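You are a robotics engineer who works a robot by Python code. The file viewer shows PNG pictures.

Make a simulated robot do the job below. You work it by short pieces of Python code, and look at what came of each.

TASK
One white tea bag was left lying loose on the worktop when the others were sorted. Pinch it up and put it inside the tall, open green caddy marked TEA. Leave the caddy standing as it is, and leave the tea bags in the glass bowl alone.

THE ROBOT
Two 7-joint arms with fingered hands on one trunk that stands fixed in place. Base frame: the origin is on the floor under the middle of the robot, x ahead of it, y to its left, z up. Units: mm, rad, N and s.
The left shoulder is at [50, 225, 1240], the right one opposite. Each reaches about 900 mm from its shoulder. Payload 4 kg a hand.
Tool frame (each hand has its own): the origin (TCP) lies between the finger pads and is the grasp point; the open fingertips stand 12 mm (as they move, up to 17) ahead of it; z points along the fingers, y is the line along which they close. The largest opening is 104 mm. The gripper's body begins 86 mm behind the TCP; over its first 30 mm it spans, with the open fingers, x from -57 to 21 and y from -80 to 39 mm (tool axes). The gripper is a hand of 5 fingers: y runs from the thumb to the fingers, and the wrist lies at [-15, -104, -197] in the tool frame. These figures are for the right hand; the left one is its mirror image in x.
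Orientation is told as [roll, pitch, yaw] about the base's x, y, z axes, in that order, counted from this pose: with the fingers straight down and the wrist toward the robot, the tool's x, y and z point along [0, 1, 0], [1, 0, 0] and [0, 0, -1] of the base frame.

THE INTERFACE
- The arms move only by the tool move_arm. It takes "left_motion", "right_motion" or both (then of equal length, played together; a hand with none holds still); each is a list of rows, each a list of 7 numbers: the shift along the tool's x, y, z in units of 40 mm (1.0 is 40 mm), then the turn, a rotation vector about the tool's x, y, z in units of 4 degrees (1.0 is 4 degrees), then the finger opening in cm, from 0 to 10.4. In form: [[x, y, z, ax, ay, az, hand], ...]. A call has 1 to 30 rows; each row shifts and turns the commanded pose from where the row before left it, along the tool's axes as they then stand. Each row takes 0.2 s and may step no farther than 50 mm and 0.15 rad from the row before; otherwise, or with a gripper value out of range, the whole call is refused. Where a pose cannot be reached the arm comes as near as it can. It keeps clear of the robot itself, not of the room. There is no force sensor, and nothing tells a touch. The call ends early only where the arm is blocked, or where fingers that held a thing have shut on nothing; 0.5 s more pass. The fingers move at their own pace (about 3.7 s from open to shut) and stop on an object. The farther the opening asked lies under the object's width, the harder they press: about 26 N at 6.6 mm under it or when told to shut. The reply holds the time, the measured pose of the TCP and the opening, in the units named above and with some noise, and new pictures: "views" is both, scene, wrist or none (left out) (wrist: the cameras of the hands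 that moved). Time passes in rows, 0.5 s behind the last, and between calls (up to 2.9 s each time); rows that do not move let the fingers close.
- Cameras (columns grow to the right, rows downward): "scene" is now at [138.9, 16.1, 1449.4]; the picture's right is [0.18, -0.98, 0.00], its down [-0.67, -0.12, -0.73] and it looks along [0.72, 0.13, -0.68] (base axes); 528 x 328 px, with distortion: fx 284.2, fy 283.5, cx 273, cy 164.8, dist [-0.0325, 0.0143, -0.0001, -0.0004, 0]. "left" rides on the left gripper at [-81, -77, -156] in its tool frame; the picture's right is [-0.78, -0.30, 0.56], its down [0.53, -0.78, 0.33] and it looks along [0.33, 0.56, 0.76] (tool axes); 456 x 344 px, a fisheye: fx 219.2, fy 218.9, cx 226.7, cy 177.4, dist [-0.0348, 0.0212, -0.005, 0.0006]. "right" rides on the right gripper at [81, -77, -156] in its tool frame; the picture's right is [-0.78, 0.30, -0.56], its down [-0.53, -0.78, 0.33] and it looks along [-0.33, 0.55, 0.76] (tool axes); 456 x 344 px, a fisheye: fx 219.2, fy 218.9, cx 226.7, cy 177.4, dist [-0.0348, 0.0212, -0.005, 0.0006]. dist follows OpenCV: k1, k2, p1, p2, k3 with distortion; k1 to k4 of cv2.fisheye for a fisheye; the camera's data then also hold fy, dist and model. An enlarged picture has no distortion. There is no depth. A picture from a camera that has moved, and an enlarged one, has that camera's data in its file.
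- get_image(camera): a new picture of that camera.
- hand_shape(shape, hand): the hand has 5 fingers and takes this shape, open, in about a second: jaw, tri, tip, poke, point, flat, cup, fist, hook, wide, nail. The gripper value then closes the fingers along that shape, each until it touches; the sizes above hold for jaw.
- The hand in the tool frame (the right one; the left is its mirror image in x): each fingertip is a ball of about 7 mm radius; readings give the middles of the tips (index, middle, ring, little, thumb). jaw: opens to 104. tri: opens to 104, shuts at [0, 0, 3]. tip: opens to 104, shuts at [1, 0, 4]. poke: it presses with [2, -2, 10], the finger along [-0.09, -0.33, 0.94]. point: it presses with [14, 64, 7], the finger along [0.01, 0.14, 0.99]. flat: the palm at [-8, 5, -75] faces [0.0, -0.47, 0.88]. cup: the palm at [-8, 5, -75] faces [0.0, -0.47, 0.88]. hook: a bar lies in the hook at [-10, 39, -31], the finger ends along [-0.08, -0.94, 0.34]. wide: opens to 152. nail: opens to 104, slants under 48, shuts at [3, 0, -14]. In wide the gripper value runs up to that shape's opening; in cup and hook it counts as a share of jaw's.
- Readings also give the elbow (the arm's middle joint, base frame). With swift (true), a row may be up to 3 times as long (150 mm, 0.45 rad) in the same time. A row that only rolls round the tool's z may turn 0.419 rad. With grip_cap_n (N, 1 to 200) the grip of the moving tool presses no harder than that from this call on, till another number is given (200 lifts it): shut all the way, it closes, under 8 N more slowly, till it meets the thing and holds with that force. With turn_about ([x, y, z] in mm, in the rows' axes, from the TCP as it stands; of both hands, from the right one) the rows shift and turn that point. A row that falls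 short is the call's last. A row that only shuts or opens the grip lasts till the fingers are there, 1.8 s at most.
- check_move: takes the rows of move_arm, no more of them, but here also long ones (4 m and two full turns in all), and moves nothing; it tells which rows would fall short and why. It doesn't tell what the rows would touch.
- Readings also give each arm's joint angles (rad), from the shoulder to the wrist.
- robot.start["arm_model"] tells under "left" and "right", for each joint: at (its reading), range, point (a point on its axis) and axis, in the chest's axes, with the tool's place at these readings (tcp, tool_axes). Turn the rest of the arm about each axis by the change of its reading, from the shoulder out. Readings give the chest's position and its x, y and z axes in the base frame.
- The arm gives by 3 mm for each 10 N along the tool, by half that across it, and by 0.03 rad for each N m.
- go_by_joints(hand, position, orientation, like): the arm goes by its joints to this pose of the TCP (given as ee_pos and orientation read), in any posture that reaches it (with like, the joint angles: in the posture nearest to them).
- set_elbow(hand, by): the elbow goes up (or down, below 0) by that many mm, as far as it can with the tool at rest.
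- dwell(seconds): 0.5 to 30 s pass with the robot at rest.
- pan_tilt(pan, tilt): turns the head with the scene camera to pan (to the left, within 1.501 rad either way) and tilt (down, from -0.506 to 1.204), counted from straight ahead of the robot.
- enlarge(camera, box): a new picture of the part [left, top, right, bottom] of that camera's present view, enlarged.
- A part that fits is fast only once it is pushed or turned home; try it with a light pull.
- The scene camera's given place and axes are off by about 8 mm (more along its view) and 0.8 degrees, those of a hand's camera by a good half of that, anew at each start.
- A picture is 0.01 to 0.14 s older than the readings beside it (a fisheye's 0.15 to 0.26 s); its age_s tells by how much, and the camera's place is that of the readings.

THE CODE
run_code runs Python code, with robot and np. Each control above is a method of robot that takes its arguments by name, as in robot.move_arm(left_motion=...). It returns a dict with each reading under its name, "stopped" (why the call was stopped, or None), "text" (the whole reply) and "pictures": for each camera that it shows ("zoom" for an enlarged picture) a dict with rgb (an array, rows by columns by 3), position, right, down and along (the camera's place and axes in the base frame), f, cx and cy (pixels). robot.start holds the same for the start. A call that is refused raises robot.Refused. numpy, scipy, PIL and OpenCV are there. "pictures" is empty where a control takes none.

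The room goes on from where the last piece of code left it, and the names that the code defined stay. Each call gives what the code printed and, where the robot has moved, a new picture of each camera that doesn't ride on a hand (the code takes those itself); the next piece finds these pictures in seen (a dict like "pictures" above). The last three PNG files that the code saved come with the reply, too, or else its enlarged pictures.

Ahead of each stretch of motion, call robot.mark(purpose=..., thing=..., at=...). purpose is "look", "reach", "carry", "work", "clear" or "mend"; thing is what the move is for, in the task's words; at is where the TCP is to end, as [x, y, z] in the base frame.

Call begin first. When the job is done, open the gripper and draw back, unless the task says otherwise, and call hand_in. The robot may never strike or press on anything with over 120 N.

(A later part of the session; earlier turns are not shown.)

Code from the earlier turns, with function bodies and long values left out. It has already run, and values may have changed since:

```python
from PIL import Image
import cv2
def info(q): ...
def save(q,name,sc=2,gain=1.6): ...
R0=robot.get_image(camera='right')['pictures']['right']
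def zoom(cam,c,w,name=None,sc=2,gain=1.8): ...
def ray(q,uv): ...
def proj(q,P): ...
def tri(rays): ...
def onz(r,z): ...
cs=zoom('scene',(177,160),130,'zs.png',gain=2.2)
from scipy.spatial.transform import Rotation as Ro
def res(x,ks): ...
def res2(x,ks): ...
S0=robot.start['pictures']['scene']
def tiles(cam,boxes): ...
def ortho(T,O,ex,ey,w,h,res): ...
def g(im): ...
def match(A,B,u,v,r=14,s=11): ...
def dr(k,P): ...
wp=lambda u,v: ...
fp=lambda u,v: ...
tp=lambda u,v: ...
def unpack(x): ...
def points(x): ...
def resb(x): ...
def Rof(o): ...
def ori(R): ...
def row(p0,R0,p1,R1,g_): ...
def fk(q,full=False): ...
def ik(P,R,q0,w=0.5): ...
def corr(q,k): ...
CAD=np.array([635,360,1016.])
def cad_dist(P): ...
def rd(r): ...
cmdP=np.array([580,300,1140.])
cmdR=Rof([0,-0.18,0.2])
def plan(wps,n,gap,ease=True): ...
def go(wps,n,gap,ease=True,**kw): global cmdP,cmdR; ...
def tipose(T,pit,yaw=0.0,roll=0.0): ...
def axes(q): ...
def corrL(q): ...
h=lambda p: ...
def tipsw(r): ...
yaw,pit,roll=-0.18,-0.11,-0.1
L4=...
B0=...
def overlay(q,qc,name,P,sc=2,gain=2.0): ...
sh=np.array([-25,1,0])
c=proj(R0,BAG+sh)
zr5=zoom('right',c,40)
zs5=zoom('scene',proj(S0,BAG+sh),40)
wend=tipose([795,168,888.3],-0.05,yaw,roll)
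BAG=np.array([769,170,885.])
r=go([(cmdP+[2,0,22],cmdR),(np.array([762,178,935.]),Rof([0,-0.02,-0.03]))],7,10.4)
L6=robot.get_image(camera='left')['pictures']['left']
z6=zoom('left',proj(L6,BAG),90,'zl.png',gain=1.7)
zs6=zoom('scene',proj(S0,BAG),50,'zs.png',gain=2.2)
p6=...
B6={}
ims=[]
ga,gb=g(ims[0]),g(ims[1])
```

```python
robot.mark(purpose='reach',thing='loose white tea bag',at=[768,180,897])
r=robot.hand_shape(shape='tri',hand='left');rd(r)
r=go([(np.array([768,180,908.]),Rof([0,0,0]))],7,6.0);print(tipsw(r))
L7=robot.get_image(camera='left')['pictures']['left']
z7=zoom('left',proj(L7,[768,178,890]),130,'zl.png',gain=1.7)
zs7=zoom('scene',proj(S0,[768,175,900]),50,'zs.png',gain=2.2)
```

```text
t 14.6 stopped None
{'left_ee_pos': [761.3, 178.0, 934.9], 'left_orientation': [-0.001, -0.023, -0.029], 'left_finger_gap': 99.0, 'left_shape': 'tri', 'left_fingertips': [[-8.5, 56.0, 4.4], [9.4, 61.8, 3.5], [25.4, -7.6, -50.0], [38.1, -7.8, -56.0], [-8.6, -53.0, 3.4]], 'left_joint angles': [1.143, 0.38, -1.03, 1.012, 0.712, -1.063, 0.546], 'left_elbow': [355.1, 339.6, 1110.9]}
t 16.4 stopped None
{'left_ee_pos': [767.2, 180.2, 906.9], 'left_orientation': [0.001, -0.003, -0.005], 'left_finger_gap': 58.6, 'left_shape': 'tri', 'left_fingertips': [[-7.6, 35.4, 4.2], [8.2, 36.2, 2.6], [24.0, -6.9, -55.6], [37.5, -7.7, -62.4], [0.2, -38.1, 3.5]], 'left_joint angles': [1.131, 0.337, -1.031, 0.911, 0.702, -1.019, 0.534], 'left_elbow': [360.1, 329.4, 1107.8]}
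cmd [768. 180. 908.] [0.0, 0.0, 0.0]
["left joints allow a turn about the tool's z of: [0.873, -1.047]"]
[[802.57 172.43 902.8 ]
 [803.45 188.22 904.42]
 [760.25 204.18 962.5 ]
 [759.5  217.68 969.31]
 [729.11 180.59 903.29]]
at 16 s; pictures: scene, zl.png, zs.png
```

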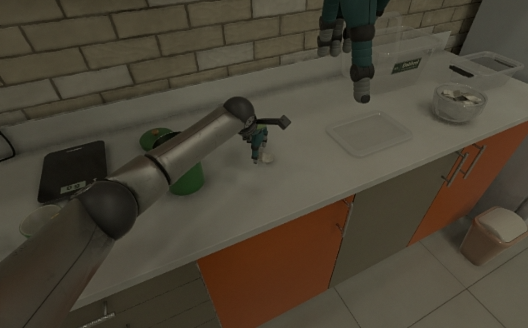

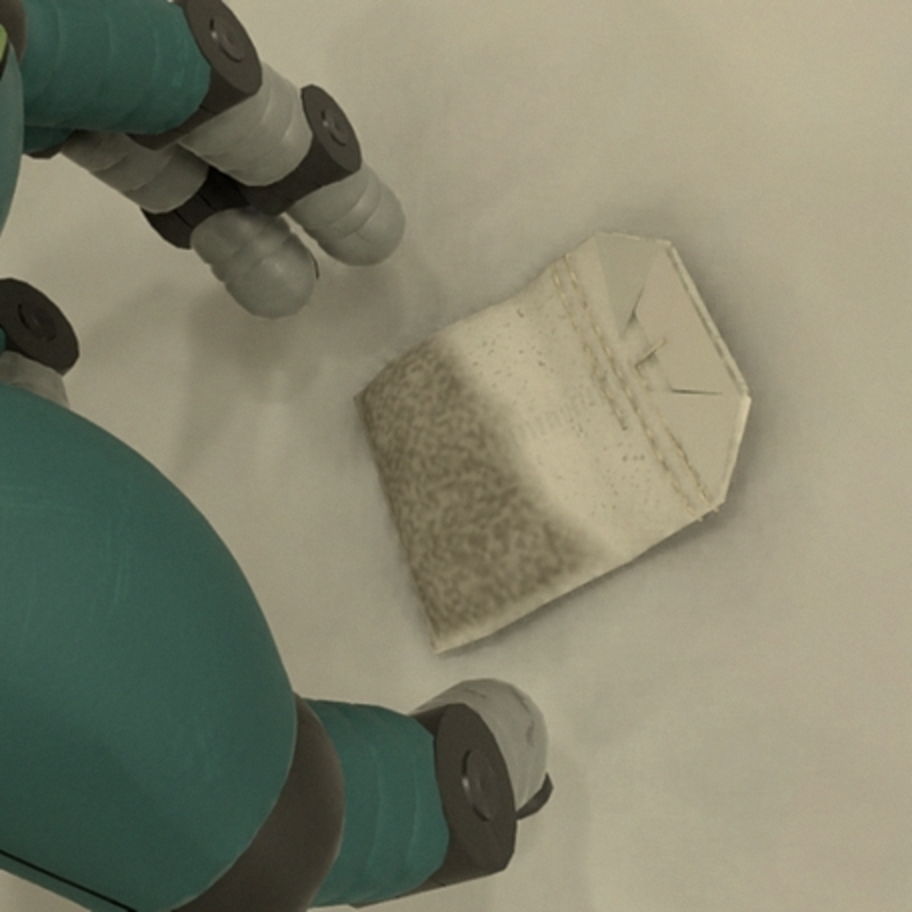

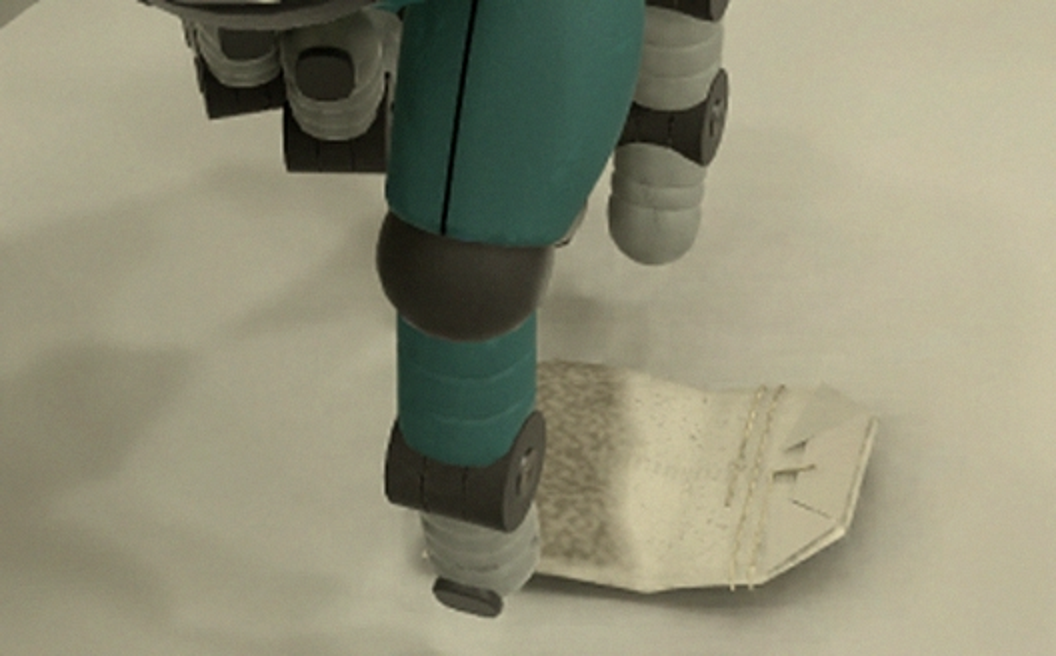

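```python
for n,a_,b_ in (('index',(362,224),(654,220)),('nail1',(549,778),(501,600)),('nail2',(535,808),(499,614)),('tipnear',(751,397),(846,534)),('tipfar',(671,241),(877,419)),('string',(718,511),(752,589))):
    print(n,tri([ray(corrL(z7),h(a_)),ray(corr(zs7,'a'),h(b_))]))
overlay(z7,corrL(z7),'zl.png',list(tipsw(r))+list(B6.values()),gain=1.7)
zr7=zoom('right',proj(R0,[760,175,900]),40);overlay(zr7,corr(zr7,'c'),'zr.png',list(tipsw(r))+list(B6.values()))
```

```text
index (array([800.43, 172.05, 905.25]), [0.3, 0.3])
nail1 (array([722.08, 176.9 , 900.49]), [0.6, 0.6])
nail2 (array([719.16, 177.76, 901.6 ]), [1.0, 1.0])
tipnear (array([753.95, 135.54, 891.05]), [0.2, 0.2])
tipfar (array([778.48, 135.39, 891.41]), [0.4, 0.4])
string (array([744.22, 147.02, 887.59]), [0.3, 0.3])
at 16 s; pictures: zl.png, zr.png
```

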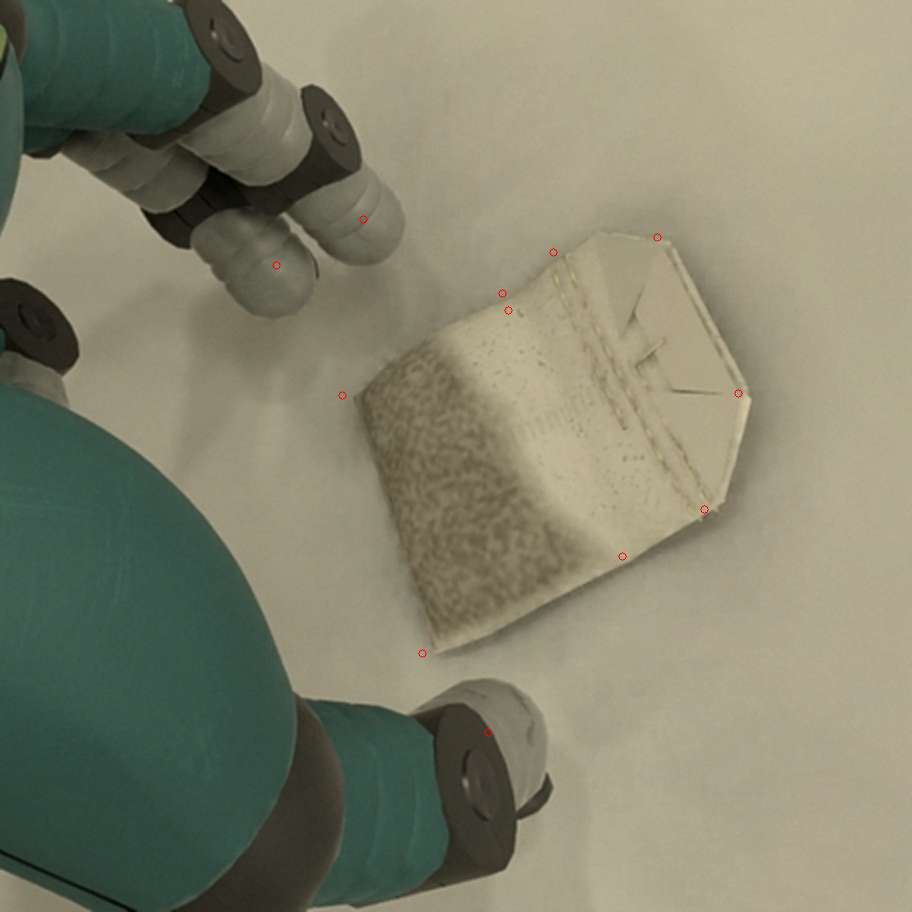

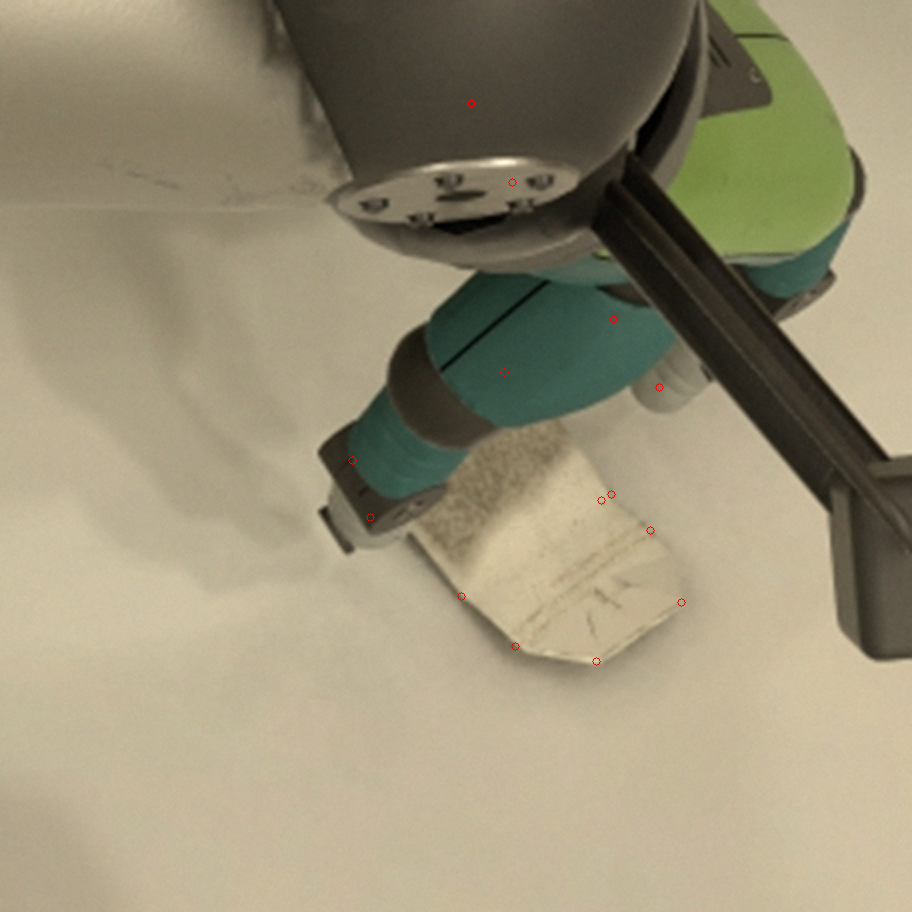

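```python
robot.mark(purpose='reach',thing='loose white tea bag',at=[768,179,892])
rows,p_,R_=plan([(np.array([768,179.3,892.3]),Rof([0,0,0]))],3,[5.6,5.3,5.3])
rows+=[[0,0,0,0,0,0,0.0]]
r=robot.move_arm(left_motion=rows,grip_cap_n=8);cmdP,cmdR=p_,R_;rd(r);print(tipsw(r));print(r['text'][:300])
L8=robot.get_image(camera='left')['pictures']['left']
z8=zoom('left',proj(L8,[768,178,890]),130,'zl.png',gain=1.7)
zs8=zoom('scene',proj(S0,[768,175,900]),50,'zs.png',gain=2.2)
```

```text
t 20.2 stopped None
{'left_ee_pos': [767.8, 178.5, 893.9], 'left_orientation': [0.001, -0.003, -0.003], 'left_finger_gap': 0.0, 'left_shape': 'tri', 'left_fingertips': [[-9.8, 3.6, 3.9], [7.6, 4.3, 5.0], [24.9, -7.5, -59.9], [35.3, -6.9, -66.5], [-0.2, -10.2, 3.7]], 'left_joint angles': [1.117, 0.325, -1.033, 0.881, 0.693, -0.99, 0.529], 'left_elbow': [361.0, 321.4, 1100.1]}
[[771.38 168.69 890.  ]
 [772.14 186.09 888.92]
 [760.19 203.36 953.8 ]
 [760.81 213.75 960.41]
 [757.61 178.33 890.17]]
time: 20.2
left_ee_pos: [767.8, 178.5, 893.9]
left_orientation: [0.001, -0.003, -0.003]
left_finger_gap: 0.0
left_shape: tri
left_fingertips: [[-9.8, 3.6, 3.9], [7.6, 4.3, 5.0], [24.9, -7.5, -59.9], [35.3, -6.9, -66.5], [-0.2, -10.2, 3.7]]
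left_joint angles: [1.117, 0.325, -1.033, 0.881, 0.693, -0.9
at 20 s; pictures: scene, zl.png, zs.png
```

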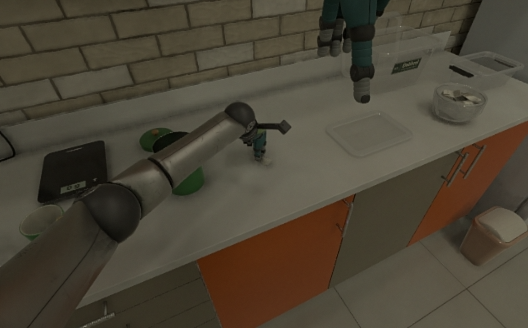

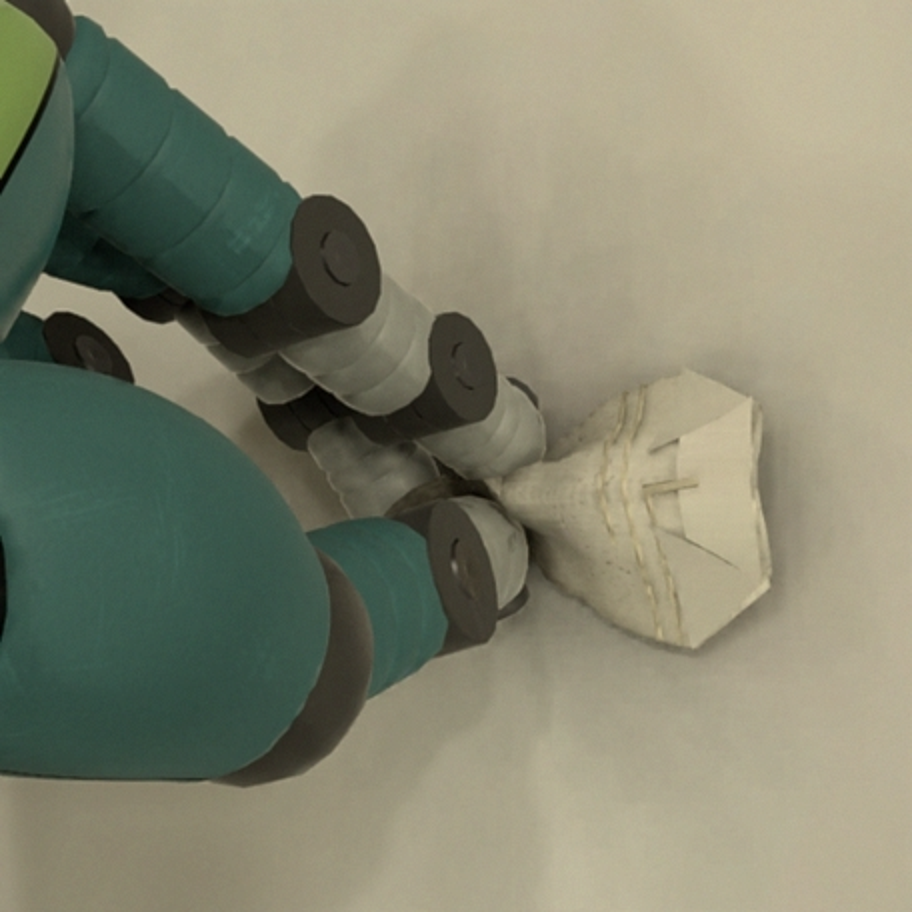

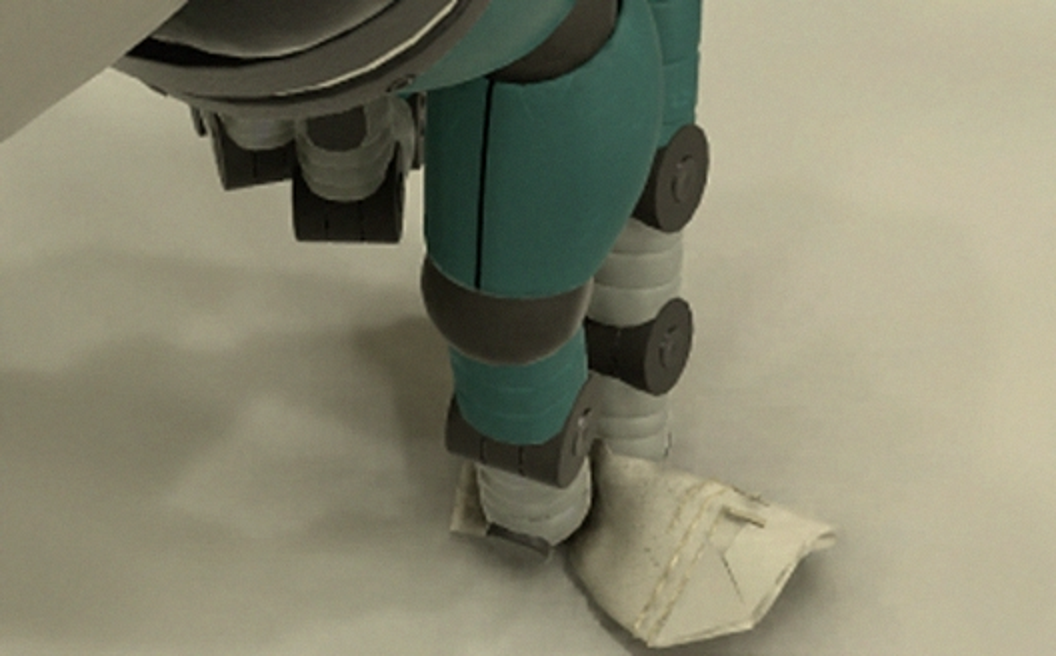

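```python
robot.mark(purpose='carry',thing='loose white tea bag',at=[635,368,1005])
rows=[];p0=cmdP.copy()
for d in ([0,0,5],[0,0,8],[0,0,12],[-1,1,18],[-3,3,22],[-3,3,15]):
    p1=p0+d;rows.append([float(v) for v in row(p0,cmdR,p1,cmdR,0.0)]);p0=p1
r=robot.move_arm(left_motion=rows);cmdP=p0;rd(r)
L9=robot.get_image(camera='left')['pictures']['left']
z9=zoom('left',proj(L9,cmdP+[0,-5,-8]),130,'zl.png',gain=1.7)
zs9=zoom('scene',proj(S0,cmdP+[0,-5,-5]),60,'zs.png',gain=2.2)
```

```text
t 22.0 stopped None
{'left_ee_pos': [761.9, 186.7, 971.8], 'left_orientation': [0.001, -0.004, -0.003], 'left_finger_gap': 0.0, 'left_shape': 'tri', 'left_fingertips': [[-9.8, 3.6, 3.9], [7.6, 4.3, 5.0], [26.5, -4.0, -66.0], [36.6, -6.5, -69.8], [-0.2, -10.2, 3.7]], 'left_joint angles': [1.199, 0.396, -1.018, 1.033, 0.744, -1.148, 0.545], 'left_elbow': [363.8, 344.9, 1131.4]}
at 23 s; pictures: scene, zl.png, zs.png
```

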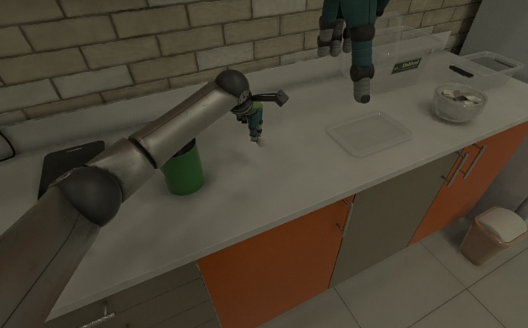

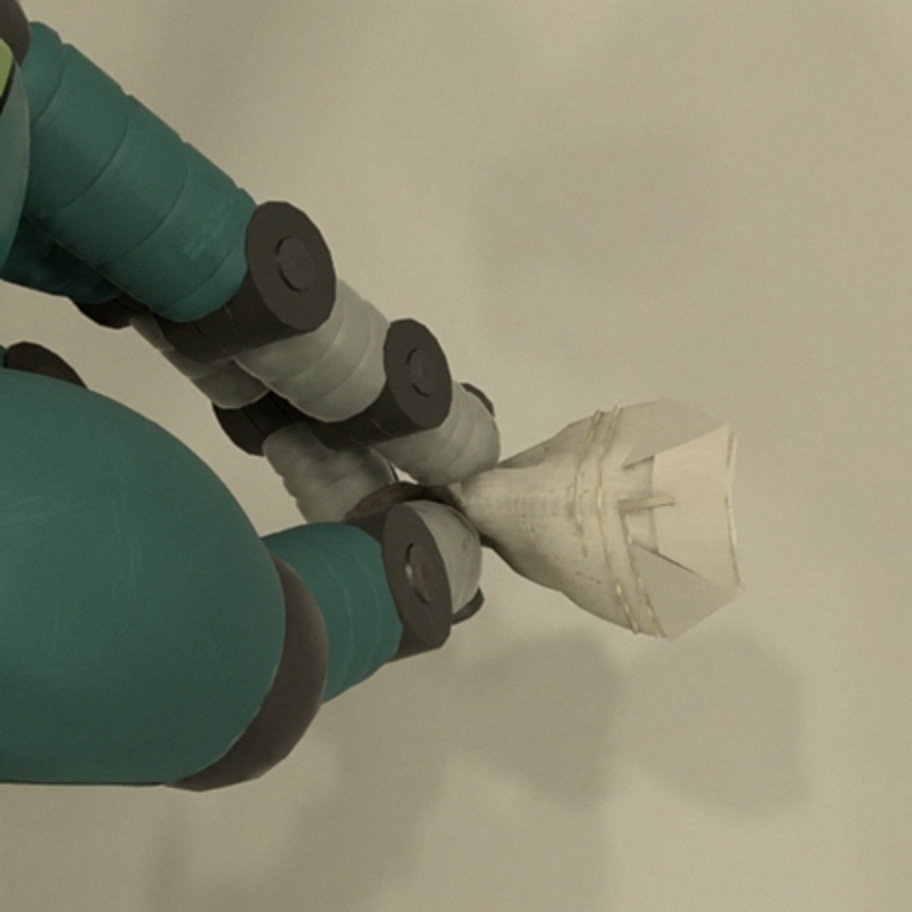

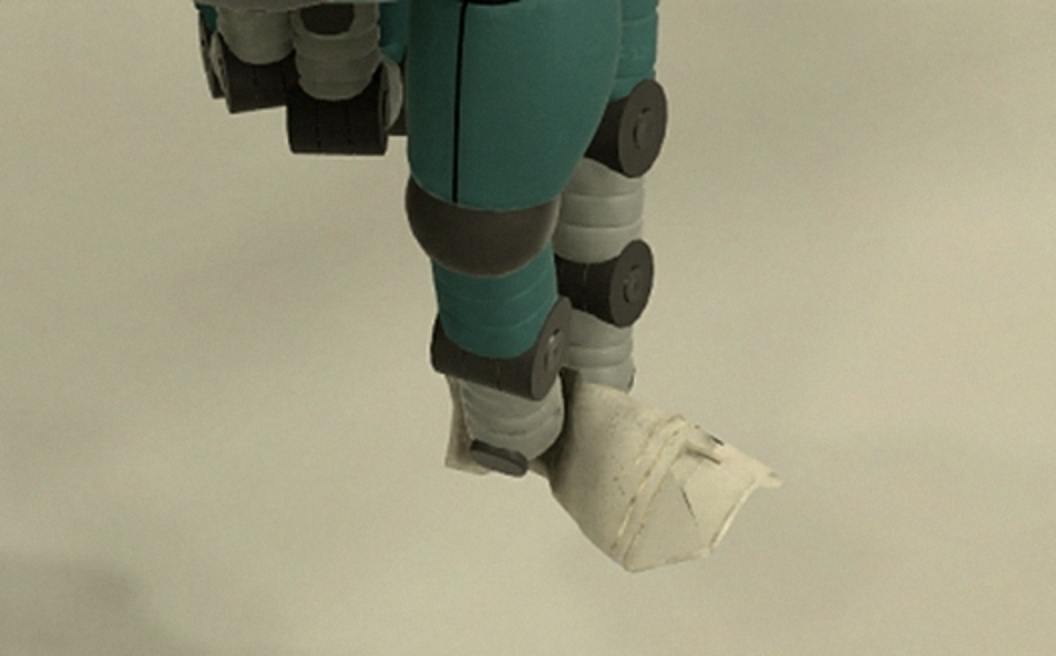

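```python
Rr=Rof([0,0,0.12]);Pr=np.array([635,360,1005.])+Rr[:,0]*9
wps=[(np.array([738,215,1040.]),Rof([0,0,0.03])),(np.array([690,290,1072.]),Rof([0,0,0.08])),(Pr+[3,-4,50],Rr),(Pr+[0,0,25],Rr),(Pr,Rr)]
rows,_,_=plan(wps,15,0.0);c=robot.check_move(left_motion=rows)['text'];print(c)
p_,R_=cmdP.copy(),cmdR.copy()
for w_ in rows:
    p_=p_+R_@np.array(w_[:3])*40;R_=R_@Ro.from_rotvec(np.radians(np.array(w_[3:6])*4)).as_matrix();print(p_.round(),round(np.hypot(*(p_[:2]-CAD[:2]))))
if c.startswith('every'):
    robot.mark(purpose='carry',thing='loose white tea bag, into the green TEA caddy',at=Pr.round().tolist())
    r=go(wps,15,0.0)
    L10=robot.get_image(camera='left')['pictures']['left']
    z10=zoom('left',proj(L10,CAD),190,'zl.png',gain=1.9)
    zr10=zoom('right',proj(R0,CAD),80,'zr.png',gain=1.9)
```

```text
every row is in reach
left fingertips at the last pose, as now bent (base frame): [[638.0, 360.0, 1001.0], [637.0, 377.0, 1000.0], [627.0, 394.0, 1071.0], [624.0, 405.0, 1075.0], [624.0, 368.0, 1001.0]]
[759. 188. 981.] 212
[755. 193. 998.] 206
[ 748.  202. 1021.] 194
[ 740.  213. 1038.] 181
[ 730.  227. 1050.] 163
[ 718.  246. 1060.] 141
[ 705.  267. 1068.] 116
[ 692.  287. 1072.] 92
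[ 677.  309. 1071.] 66
[ 660.  332. 1068.] 37
[ 646.  353. 1063.] 13
[ 637.  365. 1055.] 5
[ 634.  369. 1030.] 9
[ 634.  369. 1013.] 9
[ 634.  369. 1005.] 9
t 25.9 stopped None
{'left_ee_pos': [634.7, 367.8, 1004.9], 'left_orientation': [0.0, -0.002, 0.118], 'left_finger_gap': 0.0, 'left_shape': 'tri', 'left_fingertips': [[-9.8, 3.6, 3.9], [7.6, 4.3, 5.0], [26.5, -4.0, -66.0], [36.6, -6.5, -69.8], [-0.2, -10.2, 3.7]], 'left_joint angles': [1.005, 0.976, -0.878, 1.606, 0.894, -1.246, 0.632], 'left_elbow': [232.0, 507.3, 1138.5]}
cmd [ 633.92  368.94 1005.  ] [0.0, 0.0, 0.12]
["left joints allow a turn about the tool's z of: [2.094, -2.443]"]
at 27 s; pictures: scene, zl.png, zr.png
```

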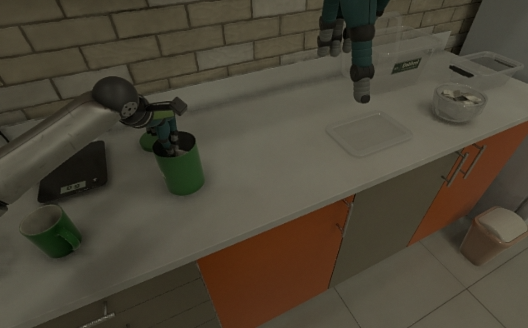

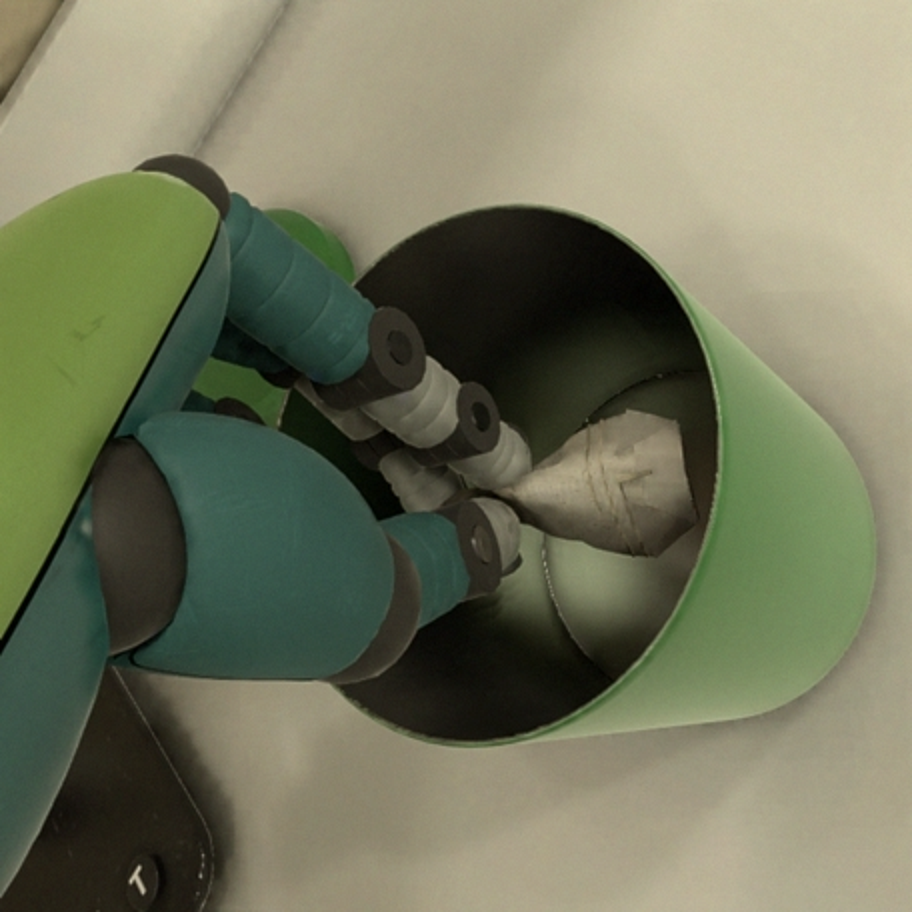

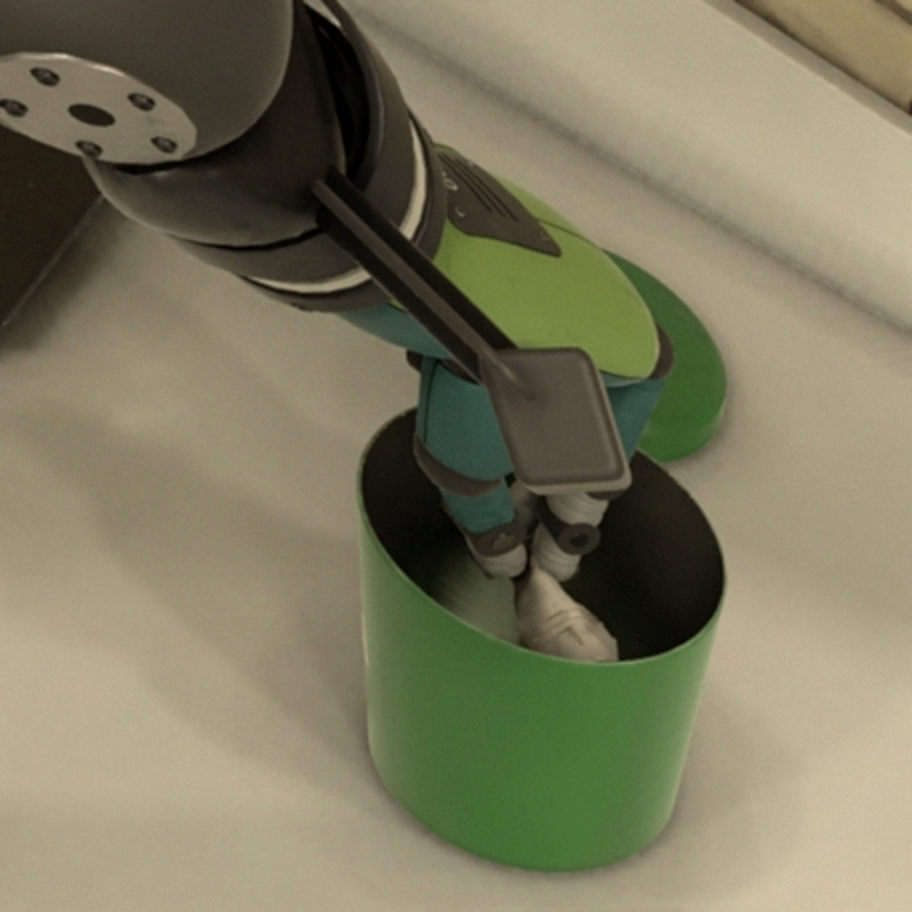

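```python
robot.mark(purpose='clear',thing='loose white tea bag in the green TEA caddy',at=Pr.round().tolist())
r=robot.move_arm(left_motion=[[0,0,0,0,0,0,4.0]]);rd(r)
L11=robot.get_image(camera='left')['pictures']['left']
z11=zoom('left',proj(L11,CAD),190,'zl.png',gain=2.0)
```

```text
t 28.5 stopped None
{'left_ee_pos': [634.5, 367.5, 1005.3], 'left_orientation': [0.0, -0.002, 0.118], 'left_finger_gap': 39.5, 'left_shape': 'tri', 'left_fingertips': [[-8.6, 27.1, 3.6], [8.4, 27.7, 3.9], [25.2, -7.7, -56.1], [35.7, -7.8, -62.6], [-0.4, -28.7, 3.4]], 'left_joint angles': [1.005, 0.976, -0.878, 1.607, 0.894, -1.246, 0.632], 'left_elbow': [232.0, 507.3, 1138.5]}
at 29 s; pictures: scene, zl.png
```

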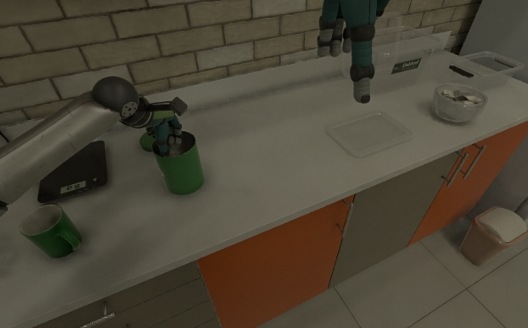

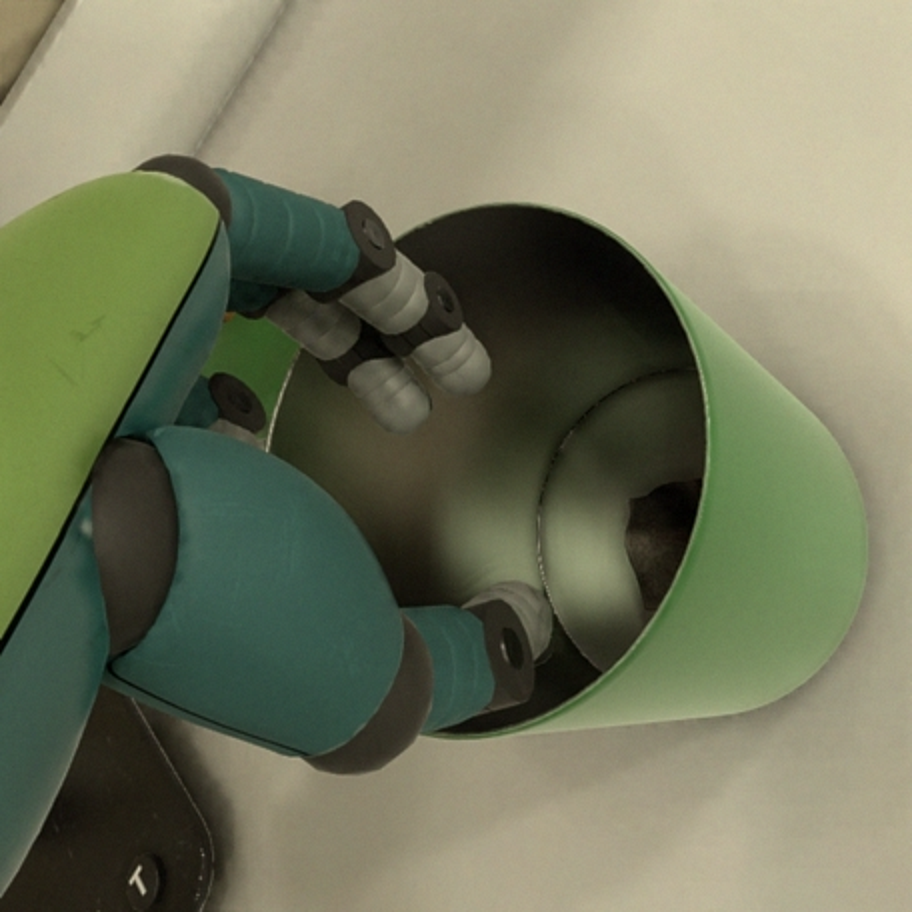

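```python
Pe=np.array([590,400,1185.])
robot.mark(purpose='clear',thing='green TEA caddy',at=Pe.tolist())
r=go([(Pr+[0,0,55],Rr),(Pe,Rof([0,0,0.25]))],8,[4.0,4.0,4.0,10.4,10.4,10.4,10.4,10.4])
L12=robot.get_image(camera='left')['pictures']['left']
z12=zoom('left',proj(L12,CAD-[0,0,40]),100,'zl.png',gain=2.4)
ce=zoom('scene',(177,160),130)
print('caddy diff',np.abs(cv2.GaussianBlur(ce['rgb'].astype(float),(0,0),2)-cv2.GaussianBlur(cs['rgb'].astype(float),(0,0),2)).mean())
overlay(ce,corr(ce,'a'),'zs.png',[CAD+52.5*np.array([np.cos(t),np.sin(t),0]) for t in np.linspace(0,6.28,13)],gain=2.2)
Se=robot.get_image(camera='scene')['pictures']['scene']
Image.fromarray(np.clip(np.vstack([S0['rgb'],Se['rgb']])*1.9,0,255).astype(np.uint8)).resize((1056,1312),Image.BICUBIC).save('a.png')
```

```text
t 30.7 stopped None
{'left_ee_pos': [589.3, 399.4, 1184.3], 'left_orientation': [-0.003, -0.003, 0.246], 'left_finger_gap': 103.1, 'left_shape': 'tri', 'left_fingertips': [[-7.5, 55.6, 3.9], [8.5, 59.2, 4.3], [25.2, -7.7, -56.1], [37.6, -7.6, -62.6], [0.6, -58.9, 1.6]], 'left_joint angles': [1.306, 1.037, -0.773, 1.676, 1.03, -1.651, 0.651], 'left_elbow': [234.2, 521.5, 1202.9]}
cmd [ 590.  400. 1185.] [0.0, 0.0, 0.25]
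["left joints allow a turn about the tool's z of: [1.92, -2.094]"]
caddy diff 1.424700762052624
at 31 s; pictures: scene, zl.png, zs.png, a.png
```

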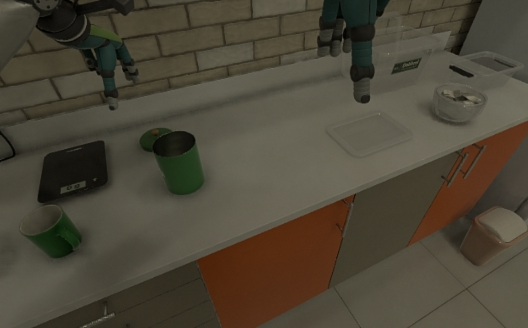

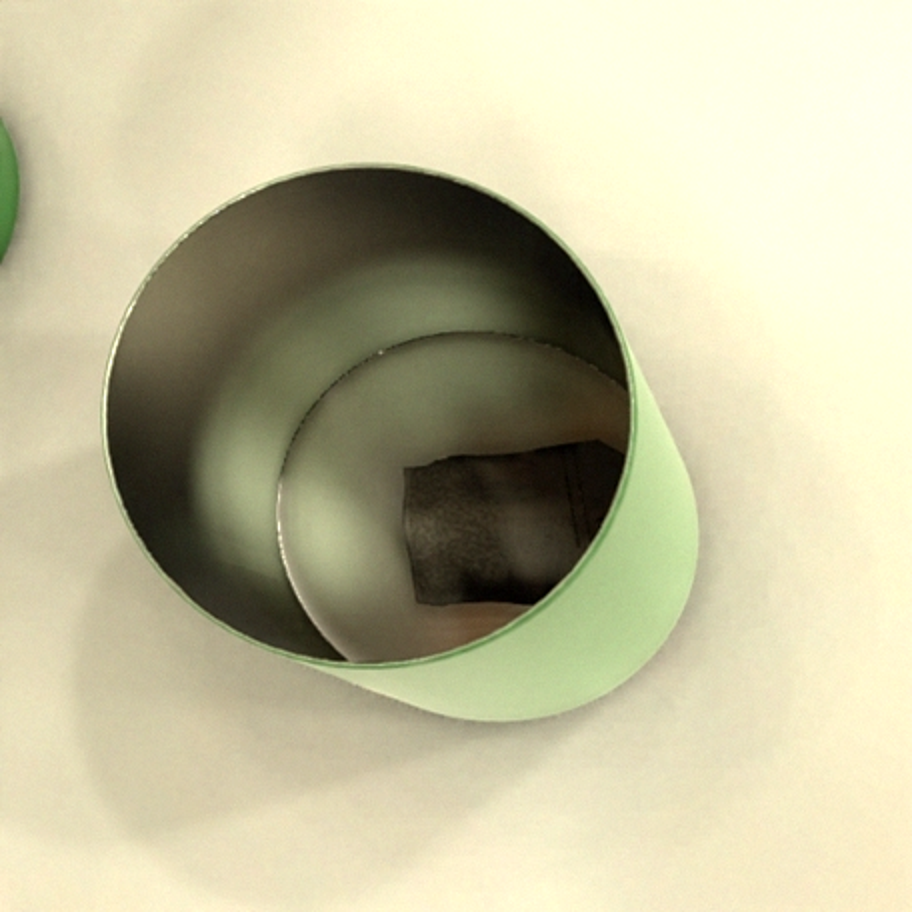

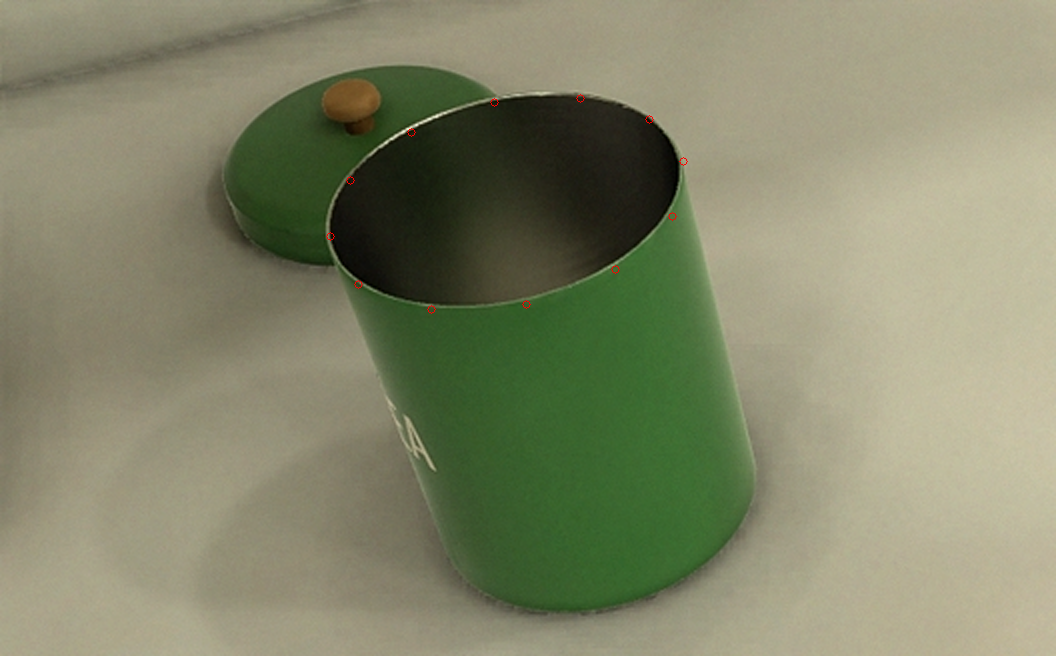

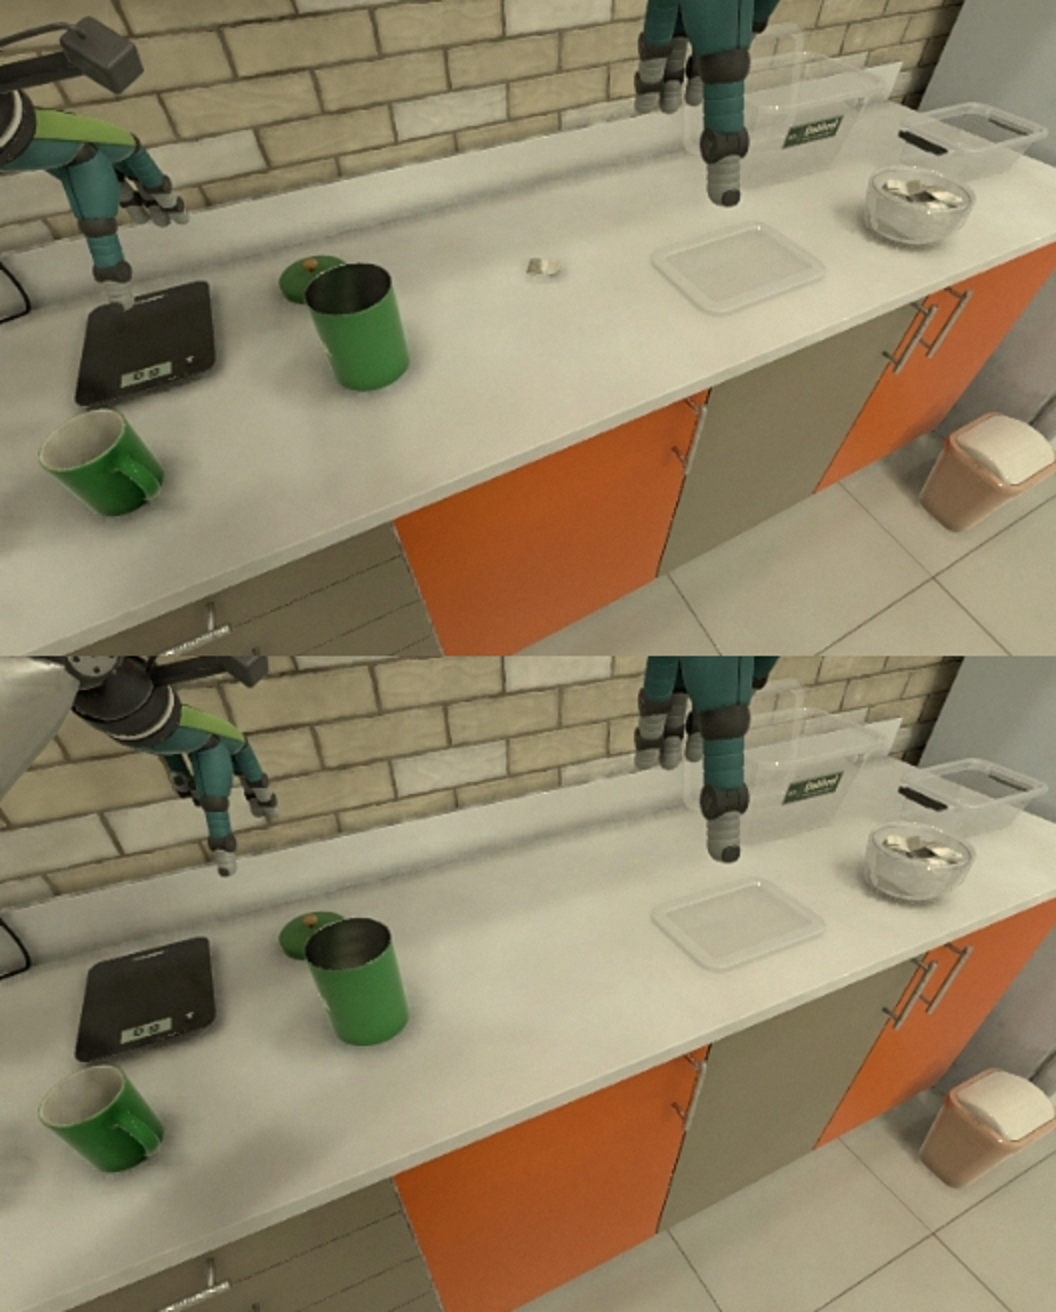

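Request:
hand_in()

```text
Handed in.
```

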